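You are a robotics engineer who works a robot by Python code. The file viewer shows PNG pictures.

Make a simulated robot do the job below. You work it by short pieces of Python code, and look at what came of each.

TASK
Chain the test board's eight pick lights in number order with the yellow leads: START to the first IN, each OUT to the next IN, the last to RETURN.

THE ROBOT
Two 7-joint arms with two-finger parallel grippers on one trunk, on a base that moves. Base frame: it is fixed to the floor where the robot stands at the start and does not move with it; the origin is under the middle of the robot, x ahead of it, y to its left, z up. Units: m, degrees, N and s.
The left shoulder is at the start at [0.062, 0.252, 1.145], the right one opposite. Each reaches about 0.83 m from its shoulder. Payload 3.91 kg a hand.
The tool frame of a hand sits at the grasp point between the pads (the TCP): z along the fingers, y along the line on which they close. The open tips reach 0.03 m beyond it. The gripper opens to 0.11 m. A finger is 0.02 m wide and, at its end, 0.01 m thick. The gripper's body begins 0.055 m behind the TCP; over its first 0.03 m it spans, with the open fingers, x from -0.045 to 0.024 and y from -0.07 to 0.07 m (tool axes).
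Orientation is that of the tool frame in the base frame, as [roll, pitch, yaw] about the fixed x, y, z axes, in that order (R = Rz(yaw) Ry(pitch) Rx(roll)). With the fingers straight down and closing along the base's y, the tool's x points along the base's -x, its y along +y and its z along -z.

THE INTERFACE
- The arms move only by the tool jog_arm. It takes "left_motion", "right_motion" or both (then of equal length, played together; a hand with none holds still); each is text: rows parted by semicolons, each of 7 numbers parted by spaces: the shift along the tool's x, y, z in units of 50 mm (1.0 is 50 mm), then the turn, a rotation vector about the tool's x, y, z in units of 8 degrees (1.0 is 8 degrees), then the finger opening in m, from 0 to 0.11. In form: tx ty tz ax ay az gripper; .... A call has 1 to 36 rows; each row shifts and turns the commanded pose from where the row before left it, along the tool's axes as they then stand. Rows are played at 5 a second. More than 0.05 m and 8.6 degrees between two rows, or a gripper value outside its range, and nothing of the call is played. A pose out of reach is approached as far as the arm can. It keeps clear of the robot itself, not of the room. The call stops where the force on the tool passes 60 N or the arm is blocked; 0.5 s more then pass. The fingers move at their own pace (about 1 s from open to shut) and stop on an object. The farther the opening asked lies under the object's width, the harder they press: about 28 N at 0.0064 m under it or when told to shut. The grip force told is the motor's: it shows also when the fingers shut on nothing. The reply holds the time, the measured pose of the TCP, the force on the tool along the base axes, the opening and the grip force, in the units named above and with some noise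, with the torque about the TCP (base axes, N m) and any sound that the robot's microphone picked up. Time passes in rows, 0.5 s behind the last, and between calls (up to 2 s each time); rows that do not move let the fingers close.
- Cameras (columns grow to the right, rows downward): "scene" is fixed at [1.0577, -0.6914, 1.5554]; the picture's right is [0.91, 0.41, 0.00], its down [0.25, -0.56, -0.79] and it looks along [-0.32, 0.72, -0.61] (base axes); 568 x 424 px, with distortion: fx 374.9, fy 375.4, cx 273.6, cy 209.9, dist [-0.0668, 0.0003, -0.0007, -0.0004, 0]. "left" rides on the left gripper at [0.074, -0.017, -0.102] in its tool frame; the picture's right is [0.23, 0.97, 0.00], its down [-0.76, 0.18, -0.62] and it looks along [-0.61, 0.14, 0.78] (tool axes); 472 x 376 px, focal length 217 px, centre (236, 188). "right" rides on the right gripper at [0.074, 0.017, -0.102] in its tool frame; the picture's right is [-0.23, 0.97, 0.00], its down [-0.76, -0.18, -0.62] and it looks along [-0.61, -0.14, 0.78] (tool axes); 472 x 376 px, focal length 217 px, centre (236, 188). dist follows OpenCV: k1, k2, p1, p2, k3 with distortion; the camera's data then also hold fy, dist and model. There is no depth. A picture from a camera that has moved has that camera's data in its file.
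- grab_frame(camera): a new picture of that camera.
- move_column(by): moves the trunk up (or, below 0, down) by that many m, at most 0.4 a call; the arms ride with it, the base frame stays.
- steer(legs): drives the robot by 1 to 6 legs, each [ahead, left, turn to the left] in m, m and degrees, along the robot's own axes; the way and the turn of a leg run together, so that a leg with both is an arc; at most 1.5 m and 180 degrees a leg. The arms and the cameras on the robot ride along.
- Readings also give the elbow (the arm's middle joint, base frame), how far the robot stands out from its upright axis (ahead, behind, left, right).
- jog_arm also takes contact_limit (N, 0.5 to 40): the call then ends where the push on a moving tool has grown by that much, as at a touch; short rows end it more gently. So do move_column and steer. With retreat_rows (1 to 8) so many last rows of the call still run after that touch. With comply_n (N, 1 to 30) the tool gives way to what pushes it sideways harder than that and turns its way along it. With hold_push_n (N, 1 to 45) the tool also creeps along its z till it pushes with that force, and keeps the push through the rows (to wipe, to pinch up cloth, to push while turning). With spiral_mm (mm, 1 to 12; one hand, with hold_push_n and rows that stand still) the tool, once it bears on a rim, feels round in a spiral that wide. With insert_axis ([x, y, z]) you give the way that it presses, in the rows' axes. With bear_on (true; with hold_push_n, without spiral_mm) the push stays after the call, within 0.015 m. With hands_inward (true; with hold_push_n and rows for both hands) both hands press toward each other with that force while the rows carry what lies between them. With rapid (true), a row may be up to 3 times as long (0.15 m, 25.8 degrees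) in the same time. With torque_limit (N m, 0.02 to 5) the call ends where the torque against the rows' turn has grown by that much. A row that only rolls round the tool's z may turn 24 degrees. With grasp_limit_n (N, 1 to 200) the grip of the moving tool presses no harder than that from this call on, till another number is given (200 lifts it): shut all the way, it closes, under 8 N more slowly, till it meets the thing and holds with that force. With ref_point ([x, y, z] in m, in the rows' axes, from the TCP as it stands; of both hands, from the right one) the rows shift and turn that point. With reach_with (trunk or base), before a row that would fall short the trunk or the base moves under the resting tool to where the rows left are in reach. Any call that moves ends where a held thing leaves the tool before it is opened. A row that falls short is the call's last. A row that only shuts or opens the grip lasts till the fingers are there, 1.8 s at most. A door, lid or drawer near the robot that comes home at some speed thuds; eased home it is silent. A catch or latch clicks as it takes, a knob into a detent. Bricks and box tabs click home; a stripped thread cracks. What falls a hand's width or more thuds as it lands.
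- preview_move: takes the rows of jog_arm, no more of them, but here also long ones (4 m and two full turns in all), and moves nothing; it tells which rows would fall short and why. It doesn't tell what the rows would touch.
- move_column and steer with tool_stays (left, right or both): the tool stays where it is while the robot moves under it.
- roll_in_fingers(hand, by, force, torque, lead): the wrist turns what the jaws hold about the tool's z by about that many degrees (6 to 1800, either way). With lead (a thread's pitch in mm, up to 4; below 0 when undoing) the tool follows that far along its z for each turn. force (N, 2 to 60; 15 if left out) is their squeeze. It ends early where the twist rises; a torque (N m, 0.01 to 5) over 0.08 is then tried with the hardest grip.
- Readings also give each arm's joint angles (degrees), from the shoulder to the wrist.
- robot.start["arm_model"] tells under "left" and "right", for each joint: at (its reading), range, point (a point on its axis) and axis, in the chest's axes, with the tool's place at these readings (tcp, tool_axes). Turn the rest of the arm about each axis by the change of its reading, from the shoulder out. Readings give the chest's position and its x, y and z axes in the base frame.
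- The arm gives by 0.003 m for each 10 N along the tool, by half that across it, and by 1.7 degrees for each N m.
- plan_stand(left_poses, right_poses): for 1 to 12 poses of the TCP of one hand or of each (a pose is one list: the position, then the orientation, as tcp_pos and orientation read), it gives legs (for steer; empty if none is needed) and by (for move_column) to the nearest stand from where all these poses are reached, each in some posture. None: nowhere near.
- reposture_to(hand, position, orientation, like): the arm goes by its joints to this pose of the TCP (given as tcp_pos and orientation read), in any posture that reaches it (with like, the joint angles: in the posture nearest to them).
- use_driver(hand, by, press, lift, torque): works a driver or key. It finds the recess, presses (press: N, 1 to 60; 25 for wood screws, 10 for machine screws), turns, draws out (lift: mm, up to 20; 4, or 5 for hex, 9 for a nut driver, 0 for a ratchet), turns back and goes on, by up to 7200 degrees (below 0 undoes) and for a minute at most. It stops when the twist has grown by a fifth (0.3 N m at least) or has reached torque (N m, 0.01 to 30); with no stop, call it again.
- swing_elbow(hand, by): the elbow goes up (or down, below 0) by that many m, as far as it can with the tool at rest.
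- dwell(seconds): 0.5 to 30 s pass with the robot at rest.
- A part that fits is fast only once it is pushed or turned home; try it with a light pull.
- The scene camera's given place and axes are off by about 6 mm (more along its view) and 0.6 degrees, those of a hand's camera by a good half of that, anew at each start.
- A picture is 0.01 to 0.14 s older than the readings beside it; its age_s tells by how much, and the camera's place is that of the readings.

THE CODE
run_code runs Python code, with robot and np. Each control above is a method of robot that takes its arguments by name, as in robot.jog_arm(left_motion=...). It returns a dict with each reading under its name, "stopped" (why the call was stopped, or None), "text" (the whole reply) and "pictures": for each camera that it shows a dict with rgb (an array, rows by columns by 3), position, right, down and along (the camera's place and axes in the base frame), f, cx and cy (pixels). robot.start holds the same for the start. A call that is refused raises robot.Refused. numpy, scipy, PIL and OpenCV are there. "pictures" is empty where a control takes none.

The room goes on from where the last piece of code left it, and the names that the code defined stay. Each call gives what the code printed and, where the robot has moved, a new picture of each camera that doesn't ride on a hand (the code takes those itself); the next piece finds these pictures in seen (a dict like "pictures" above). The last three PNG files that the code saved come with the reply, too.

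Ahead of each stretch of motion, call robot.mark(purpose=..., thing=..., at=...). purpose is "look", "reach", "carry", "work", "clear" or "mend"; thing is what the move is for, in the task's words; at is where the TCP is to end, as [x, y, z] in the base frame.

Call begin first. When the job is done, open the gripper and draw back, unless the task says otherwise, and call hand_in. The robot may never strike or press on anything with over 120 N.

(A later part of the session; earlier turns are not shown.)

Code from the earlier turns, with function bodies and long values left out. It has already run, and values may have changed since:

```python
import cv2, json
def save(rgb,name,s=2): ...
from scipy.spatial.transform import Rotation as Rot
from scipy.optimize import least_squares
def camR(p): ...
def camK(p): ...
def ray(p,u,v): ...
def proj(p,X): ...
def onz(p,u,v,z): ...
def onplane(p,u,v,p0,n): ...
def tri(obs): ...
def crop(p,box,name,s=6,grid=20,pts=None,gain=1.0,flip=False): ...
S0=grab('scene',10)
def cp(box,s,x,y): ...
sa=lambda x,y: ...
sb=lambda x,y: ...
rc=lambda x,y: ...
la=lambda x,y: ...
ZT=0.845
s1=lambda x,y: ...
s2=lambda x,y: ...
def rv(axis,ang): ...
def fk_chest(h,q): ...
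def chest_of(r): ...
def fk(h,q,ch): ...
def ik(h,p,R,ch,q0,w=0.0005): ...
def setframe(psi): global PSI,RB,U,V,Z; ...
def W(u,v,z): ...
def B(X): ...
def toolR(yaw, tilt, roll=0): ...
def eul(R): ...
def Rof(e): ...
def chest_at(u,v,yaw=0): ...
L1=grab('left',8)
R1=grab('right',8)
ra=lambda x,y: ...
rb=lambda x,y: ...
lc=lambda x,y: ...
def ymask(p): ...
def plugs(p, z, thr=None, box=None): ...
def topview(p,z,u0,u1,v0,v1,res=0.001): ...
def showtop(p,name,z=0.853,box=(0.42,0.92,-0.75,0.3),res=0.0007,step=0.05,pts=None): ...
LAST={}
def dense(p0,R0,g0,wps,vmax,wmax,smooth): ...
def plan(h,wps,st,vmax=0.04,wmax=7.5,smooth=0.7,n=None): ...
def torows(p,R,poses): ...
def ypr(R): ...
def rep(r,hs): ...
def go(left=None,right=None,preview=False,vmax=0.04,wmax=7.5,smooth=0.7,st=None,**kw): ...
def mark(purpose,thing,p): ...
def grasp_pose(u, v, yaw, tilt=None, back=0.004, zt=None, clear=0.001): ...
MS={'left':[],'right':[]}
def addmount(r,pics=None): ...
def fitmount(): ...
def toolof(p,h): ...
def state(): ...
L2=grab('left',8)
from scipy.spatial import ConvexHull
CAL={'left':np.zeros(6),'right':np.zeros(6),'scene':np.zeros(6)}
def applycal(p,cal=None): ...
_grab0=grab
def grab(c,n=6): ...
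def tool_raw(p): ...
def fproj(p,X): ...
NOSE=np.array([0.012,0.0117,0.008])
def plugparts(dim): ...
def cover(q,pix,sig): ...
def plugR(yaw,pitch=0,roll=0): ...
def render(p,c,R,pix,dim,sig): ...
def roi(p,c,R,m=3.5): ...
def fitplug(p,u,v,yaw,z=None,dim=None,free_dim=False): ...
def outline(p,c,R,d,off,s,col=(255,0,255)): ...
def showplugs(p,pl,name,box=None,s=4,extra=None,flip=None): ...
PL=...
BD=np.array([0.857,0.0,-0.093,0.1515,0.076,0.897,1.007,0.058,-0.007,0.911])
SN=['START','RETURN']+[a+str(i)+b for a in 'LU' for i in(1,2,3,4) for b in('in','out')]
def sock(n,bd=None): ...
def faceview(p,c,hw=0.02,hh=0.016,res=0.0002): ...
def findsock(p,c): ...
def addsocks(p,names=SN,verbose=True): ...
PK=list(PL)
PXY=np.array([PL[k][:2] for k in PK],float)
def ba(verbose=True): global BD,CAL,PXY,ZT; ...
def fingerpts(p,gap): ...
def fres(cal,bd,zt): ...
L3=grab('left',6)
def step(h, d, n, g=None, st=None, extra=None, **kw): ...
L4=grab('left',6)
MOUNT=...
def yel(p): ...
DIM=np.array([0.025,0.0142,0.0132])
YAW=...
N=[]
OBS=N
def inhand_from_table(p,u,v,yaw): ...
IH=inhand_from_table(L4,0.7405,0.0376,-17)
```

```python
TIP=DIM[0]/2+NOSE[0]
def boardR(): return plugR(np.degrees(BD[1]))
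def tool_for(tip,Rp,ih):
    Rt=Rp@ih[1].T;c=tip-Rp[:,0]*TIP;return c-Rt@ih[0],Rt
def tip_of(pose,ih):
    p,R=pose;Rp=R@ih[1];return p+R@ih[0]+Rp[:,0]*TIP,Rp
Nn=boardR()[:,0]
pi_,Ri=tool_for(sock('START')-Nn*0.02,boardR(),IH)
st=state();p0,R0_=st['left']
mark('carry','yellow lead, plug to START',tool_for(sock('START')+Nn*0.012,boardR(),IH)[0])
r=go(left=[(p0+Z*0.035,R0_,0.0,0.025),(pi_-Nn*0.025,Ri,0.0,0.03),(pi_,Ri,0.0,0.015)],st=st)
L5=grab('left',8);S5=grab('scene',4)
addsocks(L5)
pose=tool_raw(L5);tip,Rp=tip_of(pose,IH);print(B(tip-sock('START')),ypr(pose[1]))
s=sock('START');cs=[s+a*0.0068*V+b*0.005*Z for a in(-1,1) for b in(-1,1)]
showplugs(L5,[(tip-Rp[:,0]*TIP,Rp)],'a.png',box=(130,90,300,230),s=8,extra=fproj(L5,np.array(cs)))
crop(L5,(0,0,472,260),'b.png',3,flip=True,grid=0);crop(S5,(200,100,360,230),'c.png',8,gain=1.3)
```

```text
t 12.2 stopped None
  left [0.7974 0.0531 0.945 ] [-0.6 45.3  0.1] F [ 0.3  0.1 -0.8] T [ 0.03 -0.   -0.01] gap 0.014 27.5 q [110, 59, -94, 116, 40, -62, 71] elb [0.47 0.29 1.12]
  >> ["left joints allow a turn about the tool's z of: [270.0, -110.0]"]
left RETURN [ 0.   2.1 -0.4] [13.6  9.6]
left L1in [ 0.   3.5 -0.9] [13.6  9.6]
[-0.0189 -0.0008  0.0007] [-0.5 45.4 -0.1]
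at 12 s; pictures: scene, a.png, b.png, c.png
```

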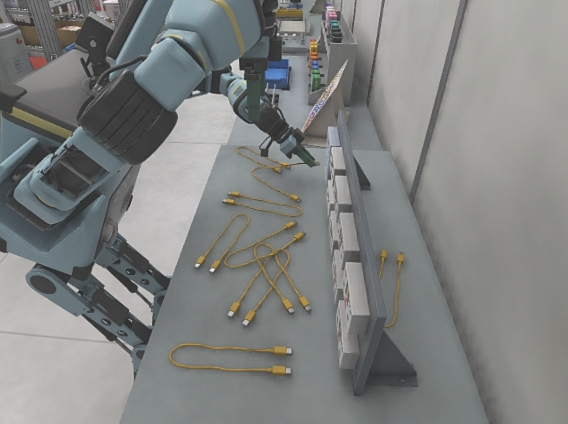

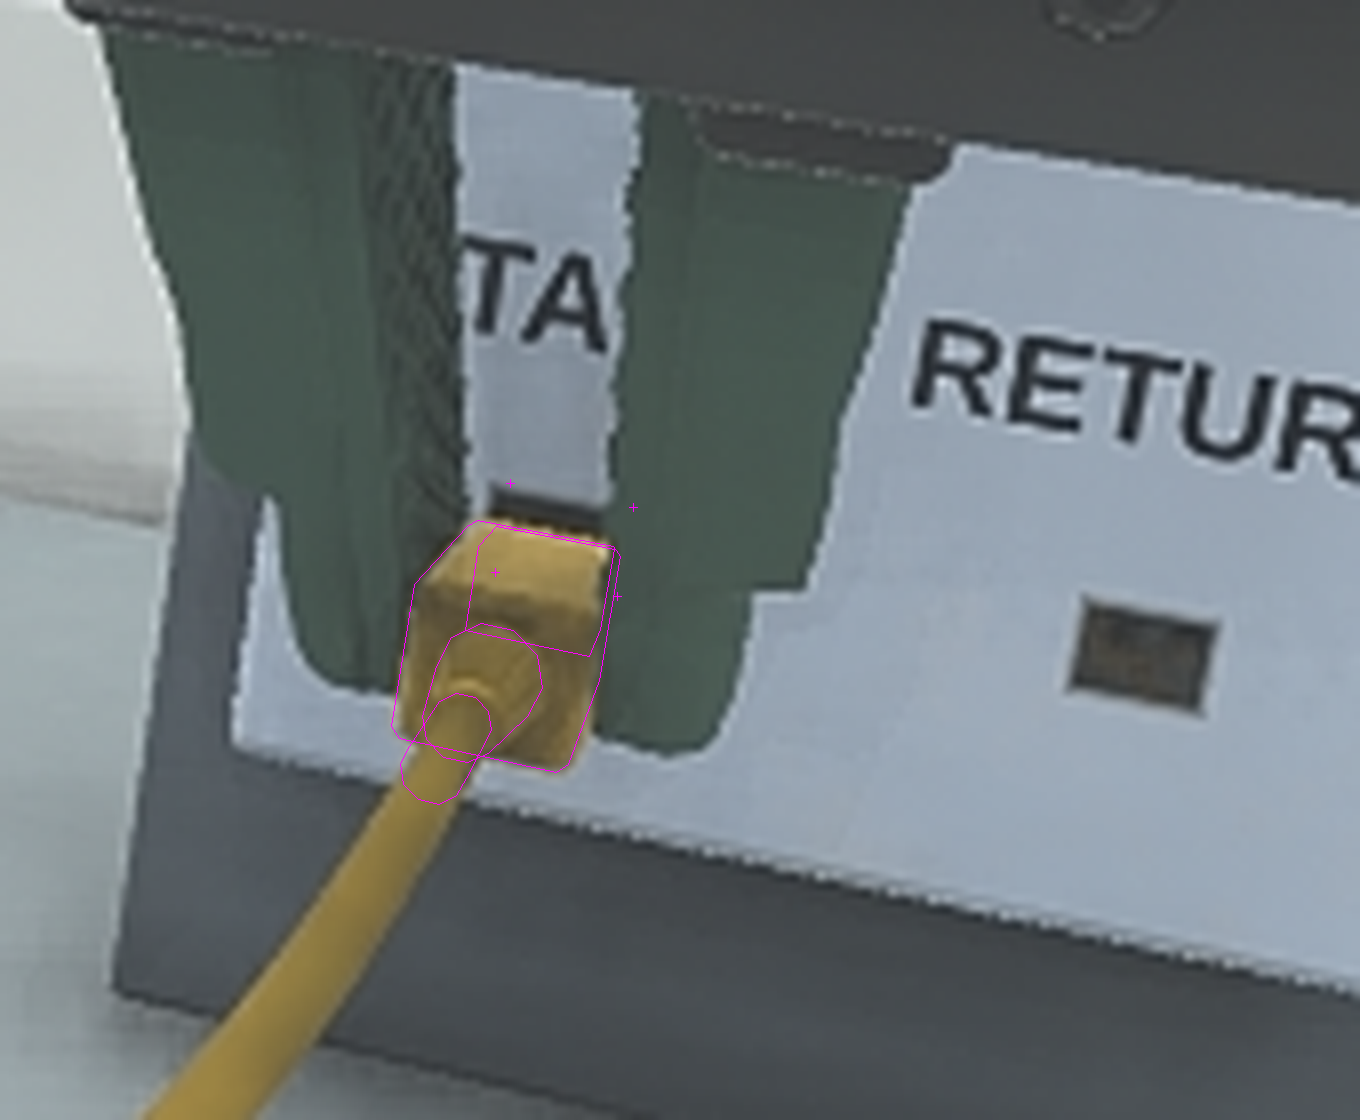

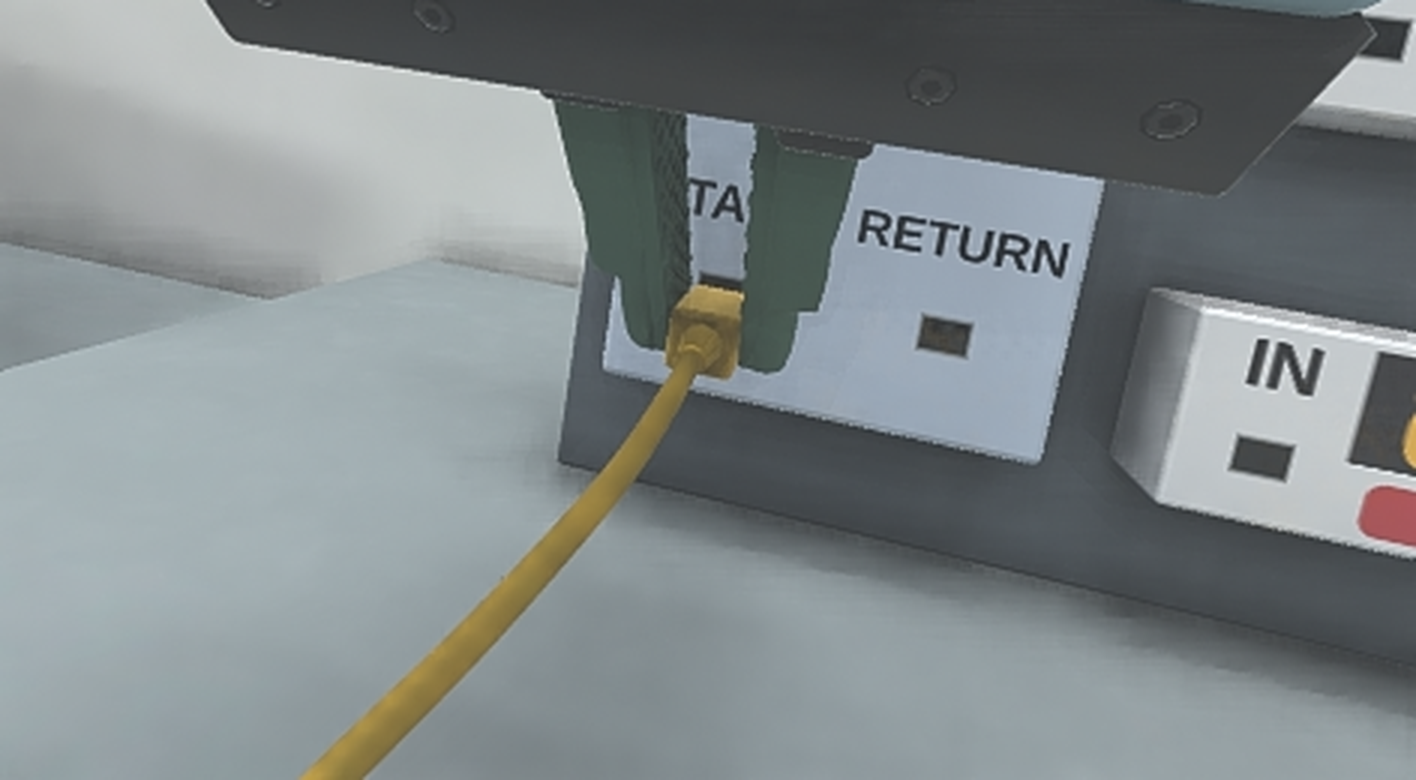

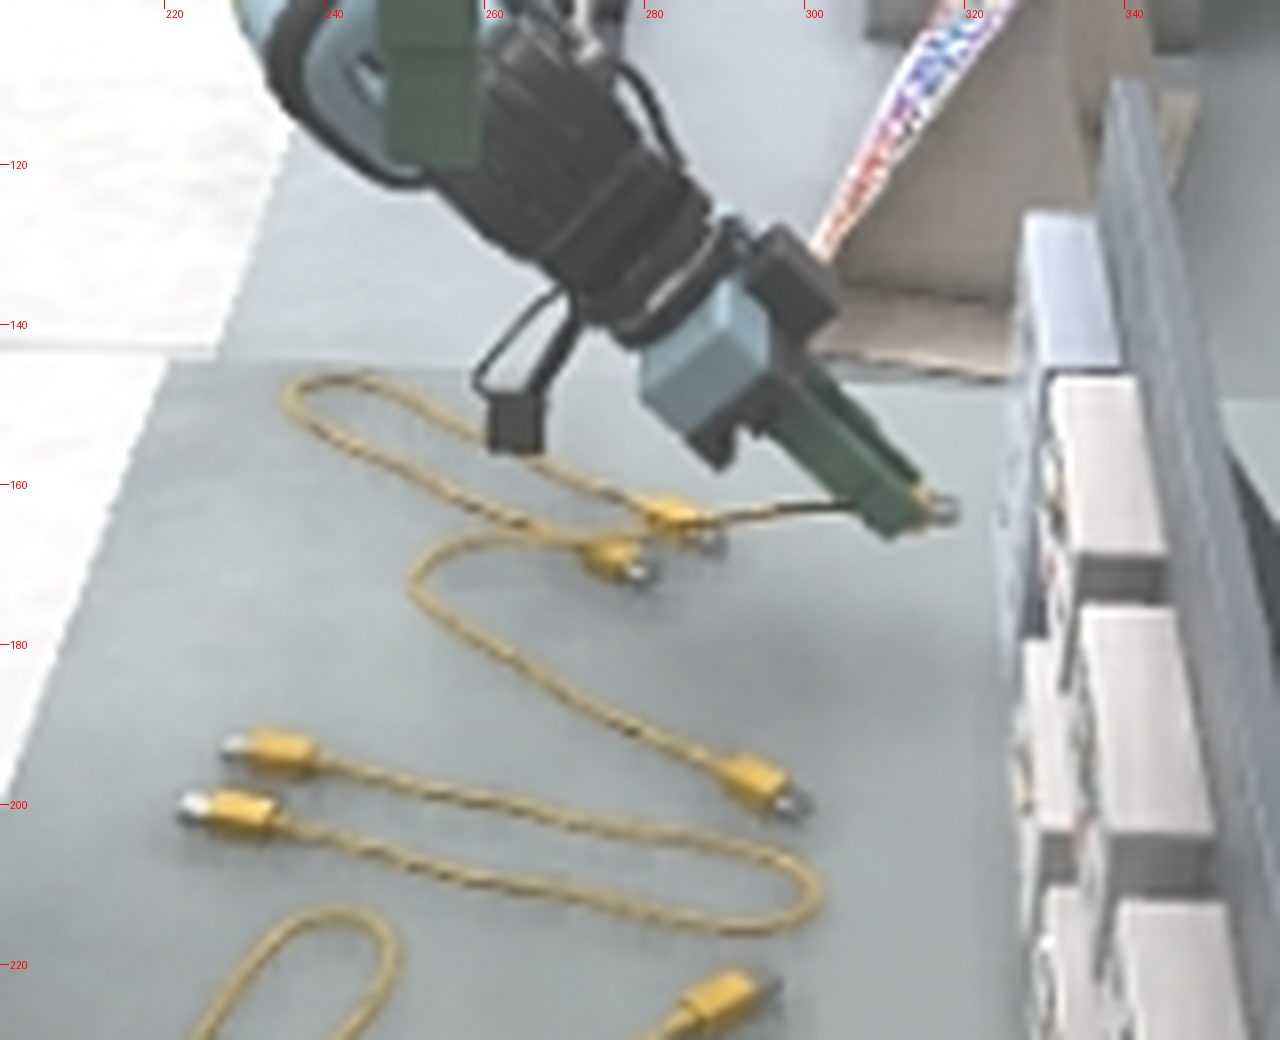

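```python
ba()
for p in [L4,L5]:applycal(p)
SW,SH=0.0136,0.0098
def occl(p):
    a=cv2.GaussianBlur(np.asarray(p['rgb'],np.float32),(0,0),0.5);s=a.sum(2)+20
    gr=(a[...,1]-(a[...,0]+a[...,2])/2)/s
    m=(gr>{'left':0.028,'right':0.02}[p['cam']])|(yel(p)>0.3)
    return cv2.dilate(m.astype(np.uint8),cv2.getStructuringElement(cv2.MORPH_ELLIPSE,(3,3)))>0
def fitsock(p,c0,name=None):
    oc=occl(p);g=np.asarray(p['rgb']).mean(2)
    cor=lambda c,m=0:np.array([c+a*(SW/2+m)*V+b*(SH/2+m)*Z for a in(-1,1) for b in(-1,1)])
    q=fproj(p,cor(c0,0.0055));x0,y0=np.floor(q.min(0)).astype(int);x1,y1=np.ceil(q.max(0)).astype(int)
    xx,yy=np.meshgrid(np.arange(x0,x1),np.arange(y0,y1));pix=np.c_[xx.ravel(),yy.ravel()]
    pix=pix[(cover(q,pix,0.1)>0.5)&~oc[pix[:,1],pix[:,0]]];y=g[pix[:,1],pix[:,0]]
    hi=np.percentile(y,80);lo=np.percentile(y,3);y=np.clip((hi*0.9-y)/(hi*0.9-lo*1.25),0,1)
    f=lambda x,sig:cover(fproj(p,cor(c0+V*x[0]/1000+Z*x[1]/1000)),pix,sig)-y
    gs=np.arange(-4,4.1,1);x=min([(a,b) for a in gs for b in gs],key=lambda x:(f(x,0.7)**2).sum()+0.02*(x[0]**2+x[1]**2))
    s=least_squares(lambda x:np.r_[f(x,0.35),0.05*np.array(x)],x,loss='soft_l1',f_scale=0.3);x=s.x
    sd=0.15*np.sqrt(np.diag(np.linalg.inv(s.jac.T@s.jac)))
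    c=c0+V*x[0]/1000+Z*x[1]/1000
    print('socket shift v,z mm',x.round(2),'sd',sd.round(2),'rms',np.sqrt((s.fun**2).mean()).round(3),'hi/lo',round(hi),round(lo))
    return c,fproj(p,cor(c))
def fithand(p,ih,free_pitch=False):
    pt,Rt=tool_raw(p);Y=yel(p);c0=pt+Rt@ih[0];R0=Rt@ih[1]
    pix=roi(p,c0,R0,4);y=Y[pix[:,1],pix[:,0]]
    def mk(x): return c0+R0@(x[:3]/1000),R0@rv([0,1,0],np.radians(x[3]))
    s=least_squares(lambda x:np.r_[render(p,*mk(x),pix,DIM,0.4)-y,x[0]*0.5,x[3]*(0.05 if free_pitch else 1)],np.zeros(4),loss='soft_l1',f_scale=0.3)
    c,R=mk(s.x);print('in hand shift',s.x.round(2),'rms',np.sqrt((s.fun**2).mean()).round(3))
    return Rt.T@(c-pt),Rt.T@R
IH=inhand_from_table(L4,0.7405,0.0376,-17)
IH2=fithand(L5,IH)
cS,q=fitsock(L5,sock('START'))
pose=tool_raw(L5);tip,Rp=tip_of(pose,IH2);print('tip - socket',B(tip-cS))
showplugs(L5,[(tip-Rp[:,0]*TIP,Rp)],'a.png',box=(190,110,280,200),s=10,extra=q)
crop({'rgb':np.dstack([occl(L5)*255]*3)},(190,110,280,200),'b.png',5,flip=True,grid=0)
```

```text
left [ 2.5  0.8 -1.9] [-0.58 -0.31  0.11]
right [ 0.5 -0.3 -4.1] [-0.32 -0.01  0.11]
scene [-0.4  2.2 -1.7] [-0.15  0.43 -0.15]
BD [ 0.8569 -0.0065 -0.0944  0.1502  0.0764  0.9061  1.016   0.0551 -0.0076  0.9215] ZT 0.8398
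sd [0.4 0.4 0.7 1.  0.7 1.2 0.8 0.5 0.8 1.6 1.2 1.2 3.2 3.2 2.8 2.8 2.8 3.2 0.6 1.8 0.5 0.3 0.4 0.4 0.6 0.6 0.4 0.4 0.4]
rms px 0.329
[('left', 'L2in', [1.0, -0.1]), ('left', 'L2out', [1.1, -0.2]), ('left', 'C1', [0.6, -0.8]), ('left', 'L1in', [-2.6, 0.1])]
plug in tool [0.0035 0.0009 0.0274] yaw -16.077776378174462 -16.9 0.114
in hand shift [ 0.1  -0.    0.17 -1.64] rms 0.13
socket shift v,z mm [ 1.57 -0.24] sd [0.13 0.05] rms 0.249 hi/lo 143 52
tip - socket [-0.0193 -0.0027  0.0022]
at 12 s; pictures: a.png, b.png
```

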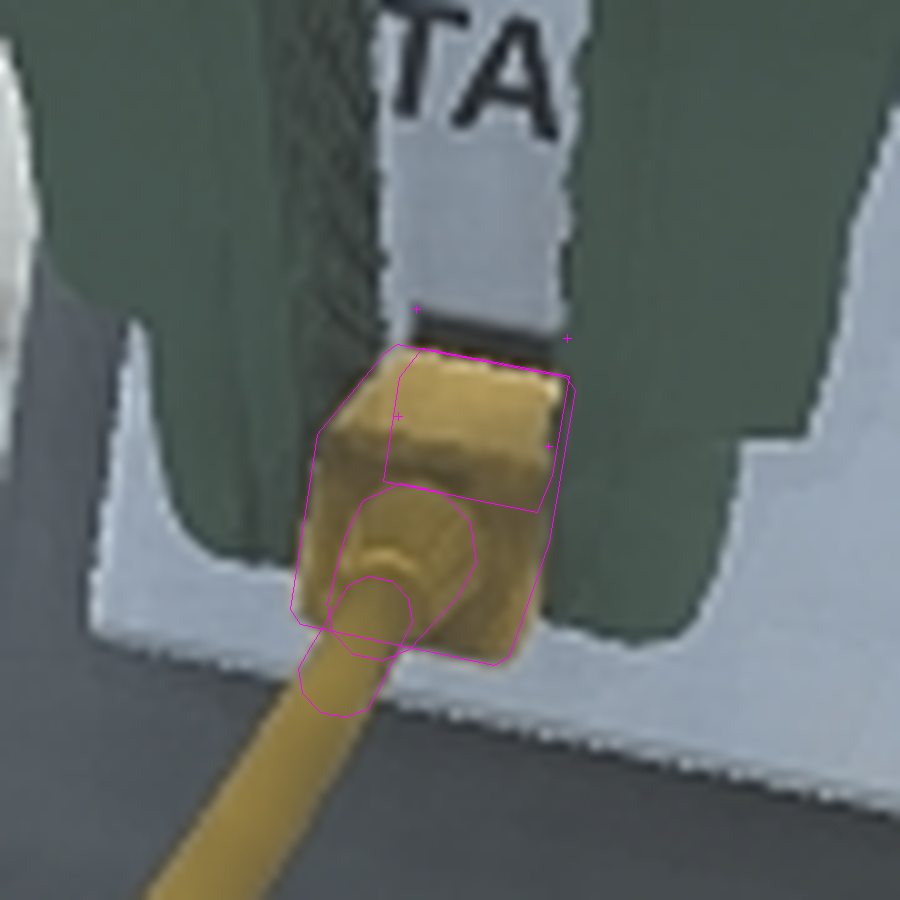

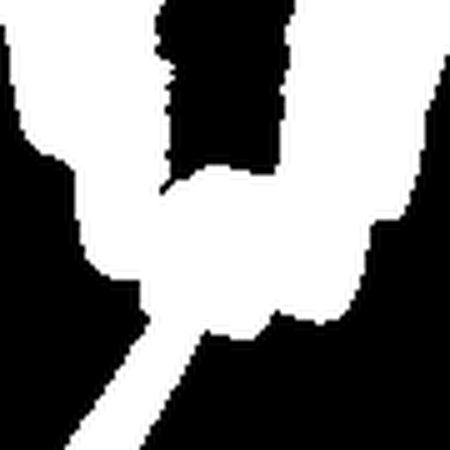

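```python
fithand(L4,IH);fithand(L5,IH)
d=np.dstack([yel(L4),yel(L5),yel(L5)])*255
crop({'rgb':d},(190,100,280,190),'a.png',8,flip=True,grid=0)
def ba2(sp=0.001,sr=0.002,focal=False):
    pics=[p for p in {id(o[0]):o[0] for o in OBS}.values()];n=len(pics);idx={id(p):i for i,p in enumerate(pics)}
    def f(x):
        cal={'left':x[0:6],'right':x[6:12],'scene':x[12:18]};bd=x[18:28];zt=x[28];ex=x[29:33];pp=x[33:33+6*n].reshape(n,6);pxy=x[33+6*n:].reshape(-1,2)
        for p in pics:
            if p['cam']!='scene':p['f']=217.3*(1+ex[1 if p['cam']=='left' else 2]*focal)
        for p in pics:applycal(p,cal)
        fr=fres(0,0,0)
        for i,p in enumerate(pics):applycal(p,{p['cam']:cal[p['cam']]+pp[i]})
        res=[]
        for p,kind,nm,q,w in OBS:
            X=sock(nm,bd)+(U*ex[0] if nm in('START','RETURN') else 0) if kind=='s' else W(*pxy[PK.index(nm)],zt+DIM[2]/2)
            res.append((fproj(p,X)[0]-q)*w/0.3)
        pr=[cal[c]/np.array(s) for c,s in[('left',[.003]*3+[.005]*3),('right',[.003]*3+[.005]*3),('scene',[.005,.005,.01,.008,.008,.008])]]
        return np.concatenate(res+pr+[fr,[(zt-0.8405)/0.0005],ex/0.02,(pp/np.array([sp]*3+[sr]*3)).ravel()])
    x0=np.r_[CAL['left'],CAL['right'],CAL['scene'],BD,ZT,np.zeros(4+6*n),PXY.ravel()]
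    s=least_squares(f,x0,x_scale=0.001,loss='soft_l1',f_scale=1.5,max_nfev=15);x=s.x
    print('cost',s.cost,'cal',(x[:18]*1000).round(1),'\nbd',x[18:29],'ex',x[29:33],'rms',np.sqrt((s.fun[:2*len(OBS)]**2).mean())*0.3)
    print((x[33:33+6*n].reshape(n,6)*1000).round(1),[p['cam'] for p in pics])
    for p in pics:
        if p['cam']!='scene':p['f']=217.3
        applycal(p)
ba2(1e-5,1e-5);ba2(1e-5,1e-5,True);ba2()
```

```text
in hand shift [-0.47 -0.18  0.21 -1.25] rms 0.12
in hand shift [ 0.1  -0.    0.17 -1.64] rms 0.13
cost 90.57819147679601 cal [ 2.5  0.8 -2.  -9.9 -5.3  2.1  0.5 -0.3 -4.1 -5.1 -0.2  2.2 -0.6  2.2 -1.4 -2.5  7.5 -2.5] 
bd [ 0.857  -0.0076 -0.0943  0.1502  0.0764  0.9059  1.0158  0.055  -0.0073  0.9218  0.8399] ex [-0.0014  0.      0.      0.    ] rms 0.3166216347708736
[[ 0. -0.  0.  0.  0.  0.]
 [-0.  0. -0. -0. -0. -0.]
 [-0. -0. -0.  0.  0. -0.]
 [ 0.  0.  0. -0. -0.  0.]
 [-0.  0. -0. -0.  0. -0.]
 [ 0. -0.  0.  0.  0.  0.]
 [-0.  0. -0. -0. -0. -0.]
 [-0.  0. -0.  0. -0. -0.]] ['left', 'left', 'right', 'right', 'scene', 'left', 'left', 'left']
cost 82.53396341810317 cal [ 2.5  1.1 -2.8 -8.7 -5.2  3.4  1.3 -0.7  1.3 -4.8 -2.4  2.9 -2.4  2.1 -2.4 -2.3  8.3 -0.8] 
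bd [ 0.8562 -0.0094 -0.0942  0.1503  0.0764  0.9057  1.0157  0.0552 -0.0073  0.9218  0.8399] ex [-0.0018  0.0005 -0.0132  0.    ] rms 0.2957921174308512
[[ 0. -0.  0.  0.  0.  0.]
 [-0.  0. -0. -0. -0. -0.]
 [ 0. -0. -0.  0.  0. -0.]
 [-0.  0.  0. -0. -0.  0.]
 [-0.  0. -0. -0.  0. -0.]
 [ 0. -0. -0.  0.  0.  0.]
 [-0.  0. -0. -0. -0. -0.]
 [-0.  0. -0.  0. -0. -0.]] ['left', 'left', 'right', 'right', 'scene', 'left', 'left', 'left']
cost 22.559706092526135 cal [ 1.6  0.5  0.2 -8.6 -2.9  2.3  0.5 -0.1 -0.3 -4.   3.6 -0.1  0.   3.3  5.1 -1.   7.  -5.7] 
bd [ 0.8572 -0.0048 -0.0932  0.1498  0.076   0.9053  1.0148  0.0556 -0.0086  0.9213  0.8402] ex [-0.0004  0.      0.     -0.    ] rms 0.09920575392791153
[[ 0.9  0.2 -0.4  0.6  0.7  1.2]
 [-0.5  0.5  0.6 -1.2 -0.9 -0.9]
 [ 0.2 -0.1 -1.3  0.9  0.3 -0.3]
 [ 0.   0.5  0.2 -1.9  0.3  0.3]
 [ 0.   0.1  0.  -0.1  0.4 -0.3]
 [ 0.1  0.2  0.2 -1.   0.5  0. ]
 [ 0.2  0.4 -0.  -0.2  0.1  0. ]
 [-1.  -0.2 -1.   0.3 -1.1  0.1]] ['left', 'left', 'right', 'right', 'scene', 'left', 'left', 'left']
at 12 s; pictures: a.png
```

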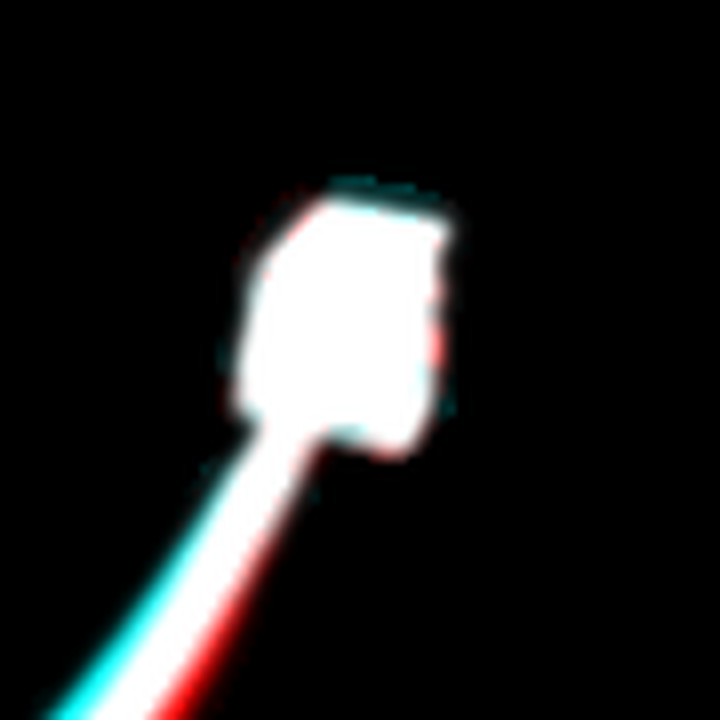

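```python
def ba(sp=0.001,sr=0.002):
    global CAL,BD,ZT,PXY
    pics=[p for p in {id(o[0]):o[0] for o in OBS}.values()];n=len(pics)
    for o in OBS:o[0].setdefault('pp',np.zeros(6))
    grp=[[o for o in OBS if o[0] is p] for p in pics]
    def f(x):
        cal={'left':x[0:6],'right':x[6:12],'scene':x[12:18]};bd=x[18:28];zt=x[28];pp=x[29:29+6*n].reshape(n,6);pxy=x[29+6*n:].reshape(-1,2)
        for p in(L1,R1,L2):applycal(p,cal)
        fr=fres(0,0,0);res=[]
        for i,p in enumerate(pics):
            applycal(p,{p['cam']:cal[p['cam']]+pp[i]})
            X=np.array([sock(o[2],bd) if o[1]=='s' else W(*pxy[PK.index(o[2])],zt+DIM[2]/2) for o in grp[i]])
            res.append(((fproj(p,X)-np.array([o[3] for o in grp[i]]))*np.array([[o[4]] for o in grp[i]])/0.2).ravel())
        pr=[cal[c]/np.array(s) for c,s in[('left',[.003]*3+[.005]*3),('right',[.003]*3+[.005]*3),('scene',[.005,.005,.01,.008,.008,.008])]]
        return np.concatenate(res+pr+[fr,[(zt-0.8403)/0.0007],(pp/np.array([sp]*3+[sr]*3)).ravel()])
    x0=np.r_[CAL['left'],CAL['right'],CAL['scene'],BD,ZT,np.concatenate([p['pp'] for p in pics]),PXY.ravel()]
    s=least_squares(f,x0,x_scale=0.001,loss='soft_l1',f_scale=1.5,max_nfev=12);x=s.x
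    CAL={'left':x[0:6],'right':x[6:12],'scene':x[12:18]};BD=x[18:28];ZT=x[28];PXY=x[29+6*n:].reshape(-1,2)
    for i,p in enumerate(pics):p['pp']=x[29+6*i:35+6*i];applycal(p)
    print('cal',(x[:18]*1000).round(1),'\nbd',x[18:29],'rms',(np.sqrt((s.fun[:2*len(OBS)]**2).mean())*0.2).round(3))
ba()
for p in [L4,L5]:applycal(p)
IH=inhand_from_table(L4,0.7405,0.0376,-17)
def localshift(p,verbose=True):
    # shift of the whole board as this picture sees it, from the sockets that are fully seen
    fs=[(n,findsock(p,sock(n))) for n in SN if n not in USED];fs=[(n,f) for n,f in fs if f is not None and abs(f[1][0]-13.7)<1.0 and abs(f[1][1]-9.9)<1.0]
    if not fs:return np.zeros(3)
    X=np.array([sock(n) for n,f in fs]);q=fproj(p,np.array([f[0] for n,f in fs]))
    s=least_squares(lambda d:np.r_[((fproj(p,X+d/1000)-q)/0.3).ravel(),d/1.5],np.zeros(3),loss='soft_l1')
    if verbose:print('board shift mm',B(s.x).round(2),[n for n,f in fs],'res',(s.fun[:-3]*0.3).round(1))
    return s.x/1000
USED=set()
ds=localshift(L5)
cS,q=fitsock(L5,sock('START')+ds)
pose=tool_raw(L5);tip,Rp=tip_of(pose,IH);print('tip - socket',B(tip-cS))
Nn=boardR()[:,0]
pi_,Ri=tool_for(cS-Nn*0.003,boardR(),IH)
r=go(left=[(pi_-Nn*0.005,Ri,0.0,0.008),(pi_,Ri,0.0,0.004)],smooth=0.3)
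L6=grab('left',6);ds6=localshift(L6)
tip,Rp=tip_of(tool_raw(L6),IH);print('tip - socket',B(tip-cS),B(tip-(cS+ds6-ds)))
```

```text
cal [ 1.6  0.5  0.3 -8.5 -3.1  2.4  0.5 -0.2 -0.3 -4.3  3.3  0.  -0.8  4.2  4.7 -0.6  8.  -6.4] 
bd [ 0.8574 -0.0046 -0.0933  0.1499  0.076   0.9051  1.0147  0.0555 -0.0087  0.921   0.8399] rms 0.096
plug in tool [0.0035 0.0003 0.0274] yaw -15.905242386605693 -16.9 0.105
board shift mm [1.11 1.37 0.03] ['RETURN', 'L1in'] res [ 0.  0. -0. -0.]
socket shift v,z mm [ 5.69 -0.26] sd [0.17 0.06] rms 0.413 hi/lo 143 53
tip - socket [-0.0204 -0.0093  0.0019]
t 13.5 stopped None
  left [0.8144 0.062  0.9426] [-0.1 45.4  0.1] F [-0.2  0.2 -1.2] T [ 0.01 -0.01 -0.01] gap 0.014 28.4 q [110, 58, -94, 112, 41, -60, 68] elb [0.48 0.29 1.12]
  >> ["left joints allow a turn about the tool's z of: [270.0, -190.0]"]
board shift mm [0.65 1.74 0.19] ['RETURN'] res [-0. -0.]
tip - socket [-0.0044  0.0007 -0.0004] [-0.0039  0.0004 -0.0005]
at 14 s; pictures: scene
```

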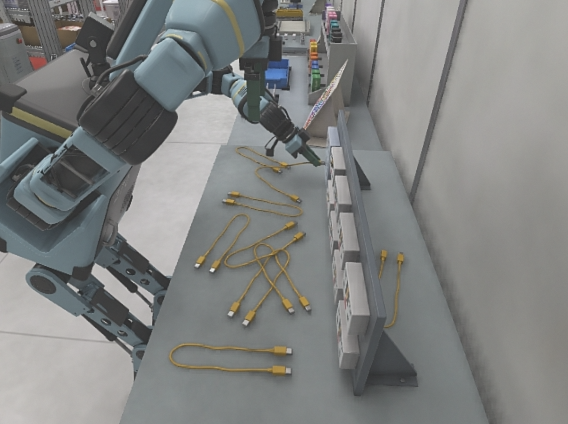

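```python
def occl(p,gap=0.014):
    a=cv2.GaussianBlur(np.asarray(p['rgb'],np.float32),(0,0),0.5);s=a.sum(2)+20
    m=(yel(p)>0.4).astype(np.uint8);pt,Rt=tool_raw(p)
    for sg in(-1,1):
        X=np.array([[x,sg*(gap/2+t),z] for x in(-0.0105,0.0105) for t in(0,0.012) for z in(0.031,-0.04)])
        q=fproj(p,pt+X@Rt.T);cv2.fillConvexPoly(m,np.round(q[ConvexHull(q).vertices]).astype(np.int32),1)
    gr=(a[...,1]-(a[...,0]+a[...,2])/2)/s
    m|=((gr>0.028)&(cv2.dilate(m,np.ones((5,5)))>0)).astype(np.uint8)
    return cv2.dilate(m,cv2.getStructuringElement(cv2.MORPH_ELLIPSE,(3,3)))>0
cS,q=fitsock(L5,sock('START')+ds)
a=np.array(L5['rgb']);a[occl(L5)]*=0.5
crop({'rgb':a},(190,110,280,200),'a.png',8,flip=True,grid=0,pts=q,gain=1.4)
tip,Rp=tip_of(tool_raw(L6),IH);print('tip - socket',B(tip-(cS+ds6-ds)))
```

```text
socket shift v,z mm [-0.54 -0.25] sd [0.13 0.06] rms 0.048 hi/lo 142 53
tip - socket [-0.0039  0.0066 -0.0005]
at 14 s; pictures: a.png
```

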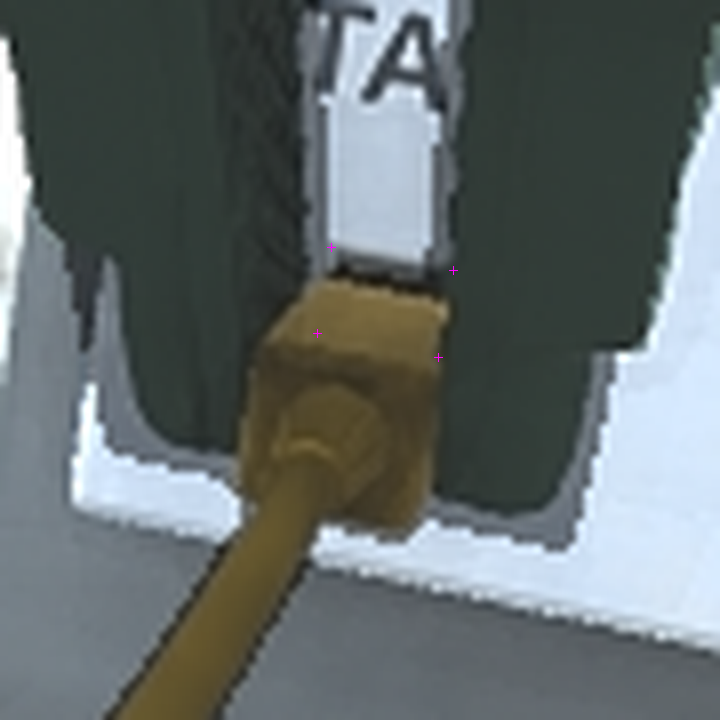

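```python
tgt=cS+ds6-ds+V*0.0002
pi_,Ri=tool_for(tgt-Nn*0.0025,boardR(),IH)
mark('mend','yellow lead, plug to START',pi_)
r=go(left=[(pi_,Ri,0.0,0.004)],smooth=0.3)
L7=grab('left',6);ds7=localshift(L7)
tip,Rp=tip_of(tool_raw(L7),IH);print('tip - socket',B(tip-(cS+ds7-ds)))
```

```text
t 14.7 stopped None
  left [0.8167 0.0556 0.9433] [-0.4 45.1  0.1] F [ 0.6  1.2 -0.8] T [ 0.02 -0.01  0.02] gap 0.014 28.0 q [110, 58, -94, 112, 42, -60, 68] elb [0.48 0.29 1.12]
  >> ["left joints allow a turn about the tool's z of: [270.0, -190.0]"]
board shift mm [0.48 1.48 0.04] ['RETURN'] res [-0. -0.]
tip - socket [-0.0013  0.0004 -0.0003]
at 15 s; pictures: scene
```

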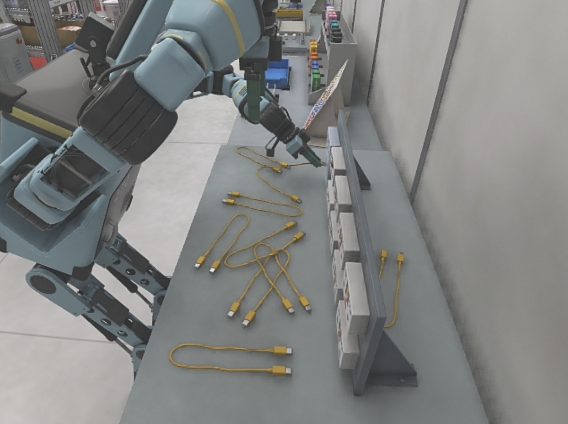

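```python
def press(h,ih,N=18,spiral=3,rows=3):
    p,R=state()[h];ax=R.T@boardR()[:,0]
    kw=dict(hold_push_n=N,insert_axis=[round(float(x),4) for x in ax])
    if spiral:kw['spiral_mm']=spiral
    r=robot.jog_arm(**{h+'_motion':'; '.join(['0 0 0 0 0 0 0']*rows)},**kw);LAST['r']=r;rep(r,[h]);return r
mark('work','yellow lead, plug into START',tool_for(tgt+Nn*0.012,boardR(),IH)[0])
r=press('left',IH)
L8=grab('left',6);S8=grab('scene',4);ds8=localshift(L8)
tip,Rp=tip_of(tool_raw(L8),IH);print('tip - socket',B(tip-(cS+ds8-ds)),B(tip-(cS+ds7-ds)))
fithand(L8,IH)
crop(L8,(150,90,300,220),'a.png',7,flip=True,grid=0,gain=1.3);crop(S8,(270,130,350,200),'c.png',12,gain=1.3)
```

```text
t 18.4 stopped stopped in row 3 (left hand): it sank and bears again, or is held from two sides; the commanded pose is now the measured one
  left [0.8292 0.0553 0.9447] [-0.3 43.2  0.1] F [-2.4  0.8  1.1] T [ 0.01 -0.01  0.02] gap 0.014 28.2 q [110, 56, -93, 108, 46, -60, 65] elb [0.49 0.28 1.12]
  >> ["left joints allow a turn about the tool's z of: [260.0, -190.0]", 'the left tool went since the first touch: [0.0086, 0.0032, 0.0012]', 'heard: snap', 'stopped in row 3 (left hand): it sank and bears again, or is held from two sides; the commanded pose is now the measured one']
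board shift mm [ 0.33  1.46 -0.56] ['RETURN'] res [-0.  0.]
tip - socket [ 0.0116 -0.0001  0.0002] [ 0.0114 -0.0001 -0.0004]
in hand shift [ 1.81  0.22 -0.56 -1.04] rms 0.121
at 18 s; pictures: scene, a.png, c.png
```

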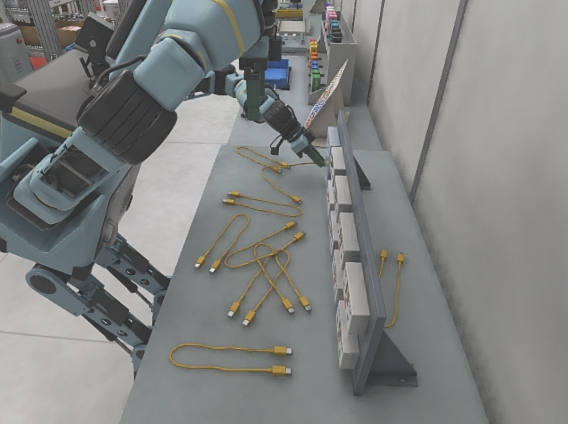

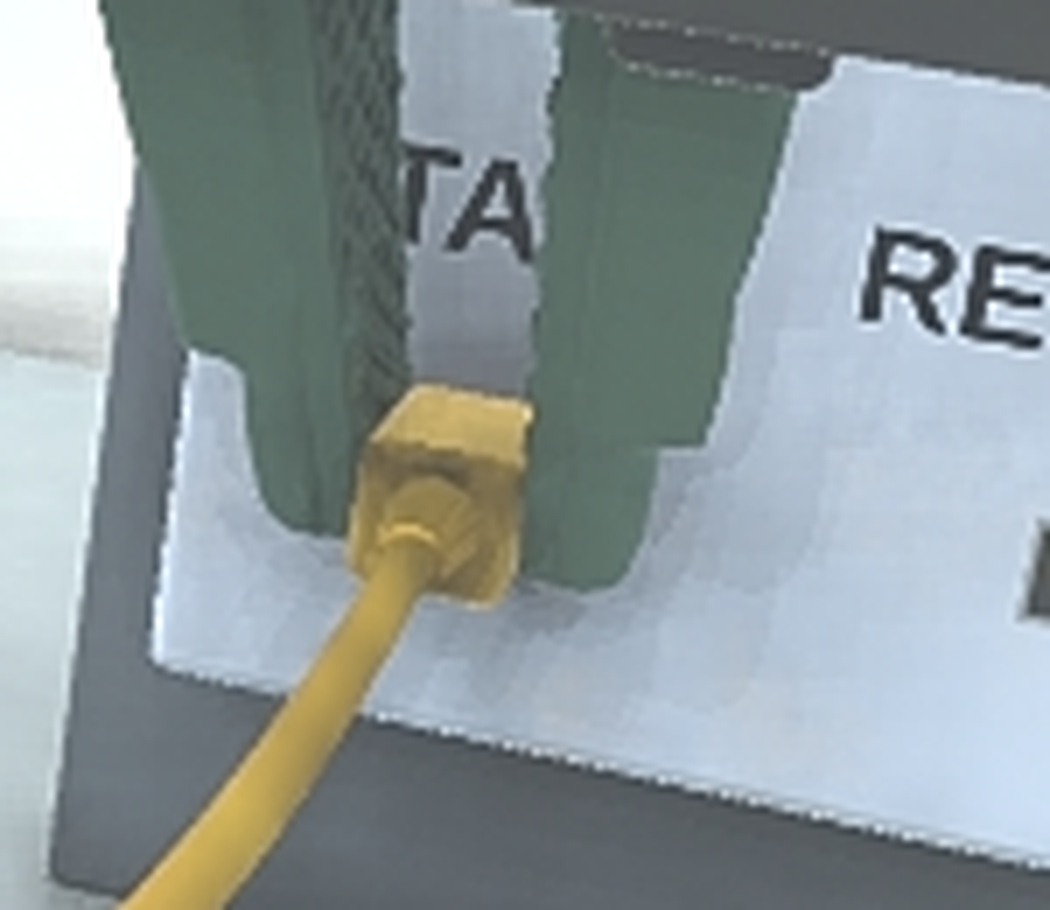

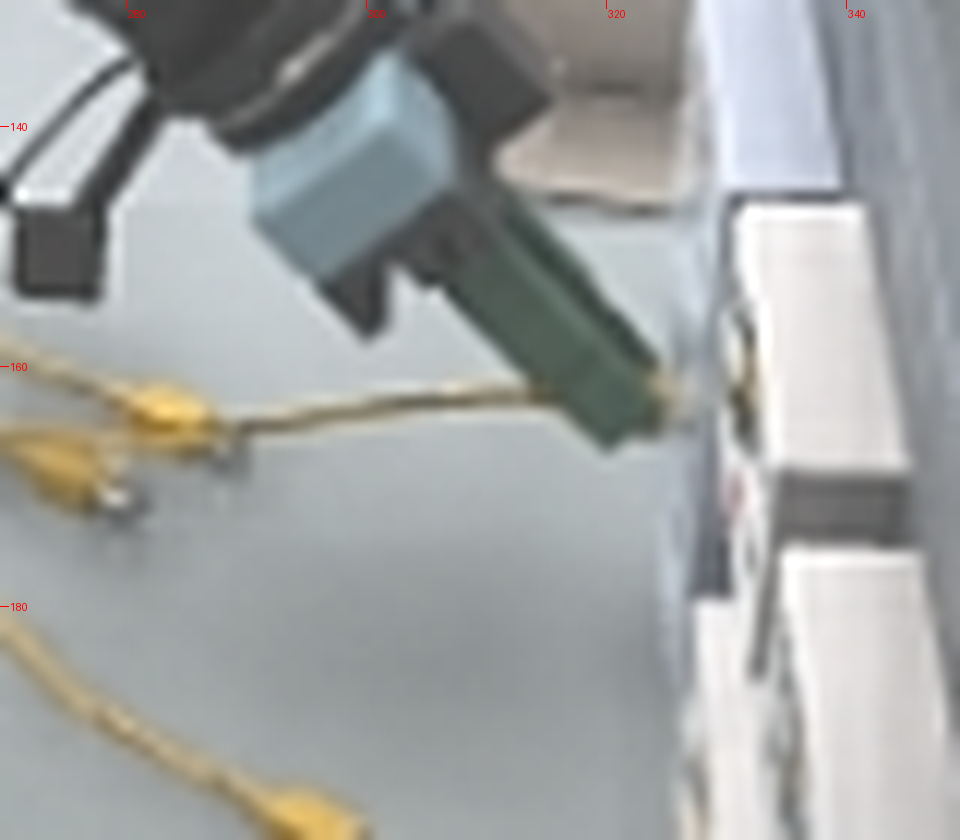

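```python
p0=state()['left'][0]
r=step('left',-Nn*0.0015,2,extra=[(np.zeros(3),0.0)]*2,contact_limit=8)
print('moved',B(state()['left'][0]-p0))
```

```text
t 19.3 stopped None
  left [0.8291 0.0553 0.9446] [-0.4 43.4  0.1] F [ 0.8 -0.1  1.9] T [ 0.02 -0.09  0.  ] gap 0.014 27.7 q [110, 56, -93, 108, 46, -60, 65] elb [0.49 0.28 1.12]
  >> ["left joints allow a turn about the tool's z of: [260.0, -190.0]"]
moved [-0.001   0.0001  0.0003]
at 19 s; pictures: scene
```

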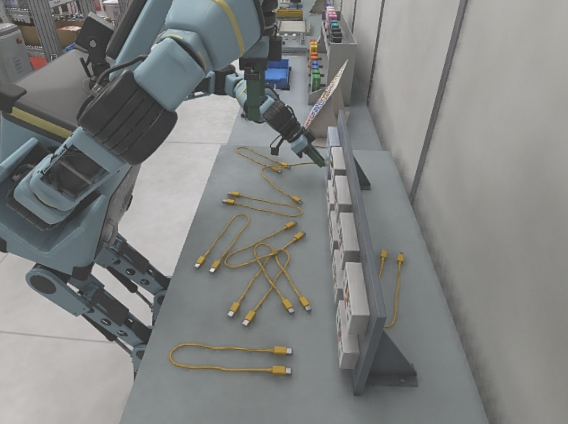

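```python
r=step('left',-Nn*0.0015,3,extra=[(np.zeros(3),0.0)]*2,contact_limit=4)
print('moved',B(state()['left'][0]-p0))
L9=grab('left',6);ds9=localshift(L9)
tip,Rp=tip_of(tool_raw(L9),IH);print('tip - socket',B(tip-(cS+ds9-ds)),B(tip-(cS+ds7-ds)))
```

```text
t 20.5 stopped None
  left [0.829  0.0554 0.9444] [-0.5 43.4  0. ] F [3.6 0.4 2.4] T [ 0.04 -0.18 -0.01] gap 0.014 27.9 q [110, 56, -93, 108, 45, -60, 65] elb [0.49 0.28 1.12]
  >> ["left joints allow a turn about the tool's z of: [260.0, -190.0]"]
moved [-0.0021 -0.0012  0.0012]
board shift mm [ 0.03 -0.22  0.35] ['RETURN'] res [ 0. -0.]
tip - socket [0.01   0.0004 0.0008] [ 0.0095 -0.0013  0.0011]
at 21 s; pictures: scene
```

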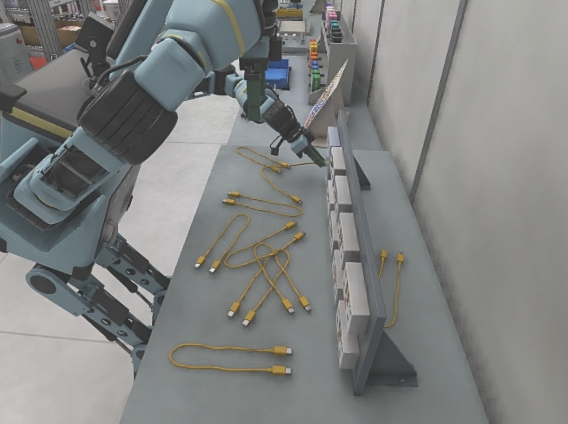

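```python
rd={'L2':(L2,[0.6696,0.0483,0.9533],[-12.2,44.7,0.2]),'L3':(L3,[0.728,0.042,0.8727],[-16.9,45.2,-0.1]),'L4':(L4,[0.7269,0.0402,0.8685],[-16.9,45.2,-0.1]),'L5':(L5,[0.7974,0.0531,0.945],[-0.6,45.3,0.1]),'L6':(L6,[0.8144,0.062,0.9426],[-0.1,45.4,0.1]),'L7':(L7,[0.8167,0.0556,0.9433],[-0.4,45.1,0.1]),'L8':(L8,[0.8292,0.0553,0.9447],[-0.3,43.2,0.1]),'L9':(L9,[0.829,0.0554,0.9444],[-0.5,43.4,0])}
for k,(p,x,a) in rd.items():
    pt,Rt=tool_raw(p);f=findsock(p,sock('RETURN'))
    print(k,'cam-derived',B(pt),ypr(Rt),'minus reading',((B(pt)-x)*1000).round(1),'RET px',None if f is None else fproj(p,f[0]).round(2), 'pp',None if 'pp' not in p else (B(p['R']@p['pp'][:3])*1000).round(1))
for i in range(3):
    x=robot.grab_frame(camera='left')['pictures']['left'];print(x['position'],x['age_s'])
```

```text
L2 cam-derived [0.6699 0.0469 0.953 ] [-12.2  44.8   0.1] minus reading [ 0.3 -1.4 -0.3] RET px None pp [-0.2  0.9  0.1]
L3 cam-derived [0.7262 0.0414 0.8728] [-16.9  45.2  -0.2] minus reading [-1.8 -0.6  0.1] RET px None pp [-0.   0.4  0.3]
L4 cam-derived [0.7267 0.0421 0.8682] [-16.9  45.3  -0.1] minus reading [-0.2  1.9 -0.3] RET px None pp None
L5 cam-derived [0.7981 0.0534 0.9443] [-0.5 45.4 -0.1] minus reading [ 0.7  0.3 -0.7] RET px [[156.7  147.41]] pp [-0.9 -1.2 -0. ]
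L6 cam-derived [0.8142 0.0631 0.9421] [-0.1 45.3  0.1] minus reading [-0.2  1.1 -0.5] RET px [[138.07 142.21]] pp None
L7 cam-derived [0.8167 0.0569 0.9425] [-0.5 45.   0.1] minus reading [ 0.   1.3 -0.8] RET px [[145.89 142.77]] pp None
L8 cam-derived [0.8302 0.0564 0.9437] [-0.5 43.1  0. ] minus reading [ 1.   1.1 -1. ] RET px [[142.05 136.01]] pp None
L9 cam-derived [0.8282 0.0553 0.9449] [-0.5 43.5  0.1] minus reading [-0.8 -0.1  0.5] RET px [[142.07 136.11]] pp None
[0.6456 0.2847 0.9677] 0.047
[0.6456 0.2847 0.9677] 0.047
[0.6456 0.2847 0.9677] 0.047
at 21 s; pictures: none, as the robot has not moved
```

```python
USED.add('START')
def rawstate():
    o={}
    for h in['left','right']:
        pc,Rc=toolof(robot.grab_frame(camera=h)['pictures'][h],h);r=LAST['r']
        pr,Rr=np.array(r[h+'_tcp_pos']),Rof(r[h+'_orientation'])
        o[h]=((pc+pr)/2,Rot.from_matrix(np.array([Rc,Rr])).mean().as_matrix())
    return o
state=rawstate
def grab(c,n=6):
    p=_grab0(c,n);p['cam']=c
    if c=='scene':p['raw']=(np.array(p['position']),camR(p))
    else:
        pt,Rt=state()[c];p['raw']=(pt+Rt@MOUNT[c][0],Rt@MOUNT[c][1])
    return applycal(p)
R9=grab('right',6);S9=grab('scene',6)
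showtop(R9,'a.png',z=0.847,box=(0.5,0.9,-0.4,0.25),res=0.0005);showtop(S9,'b.png',z=0.847,box=(0.45,0.9,-0.4,0.3),res=0.0006)
```

```text
at 21 s; pictures: a.png, b.png
```

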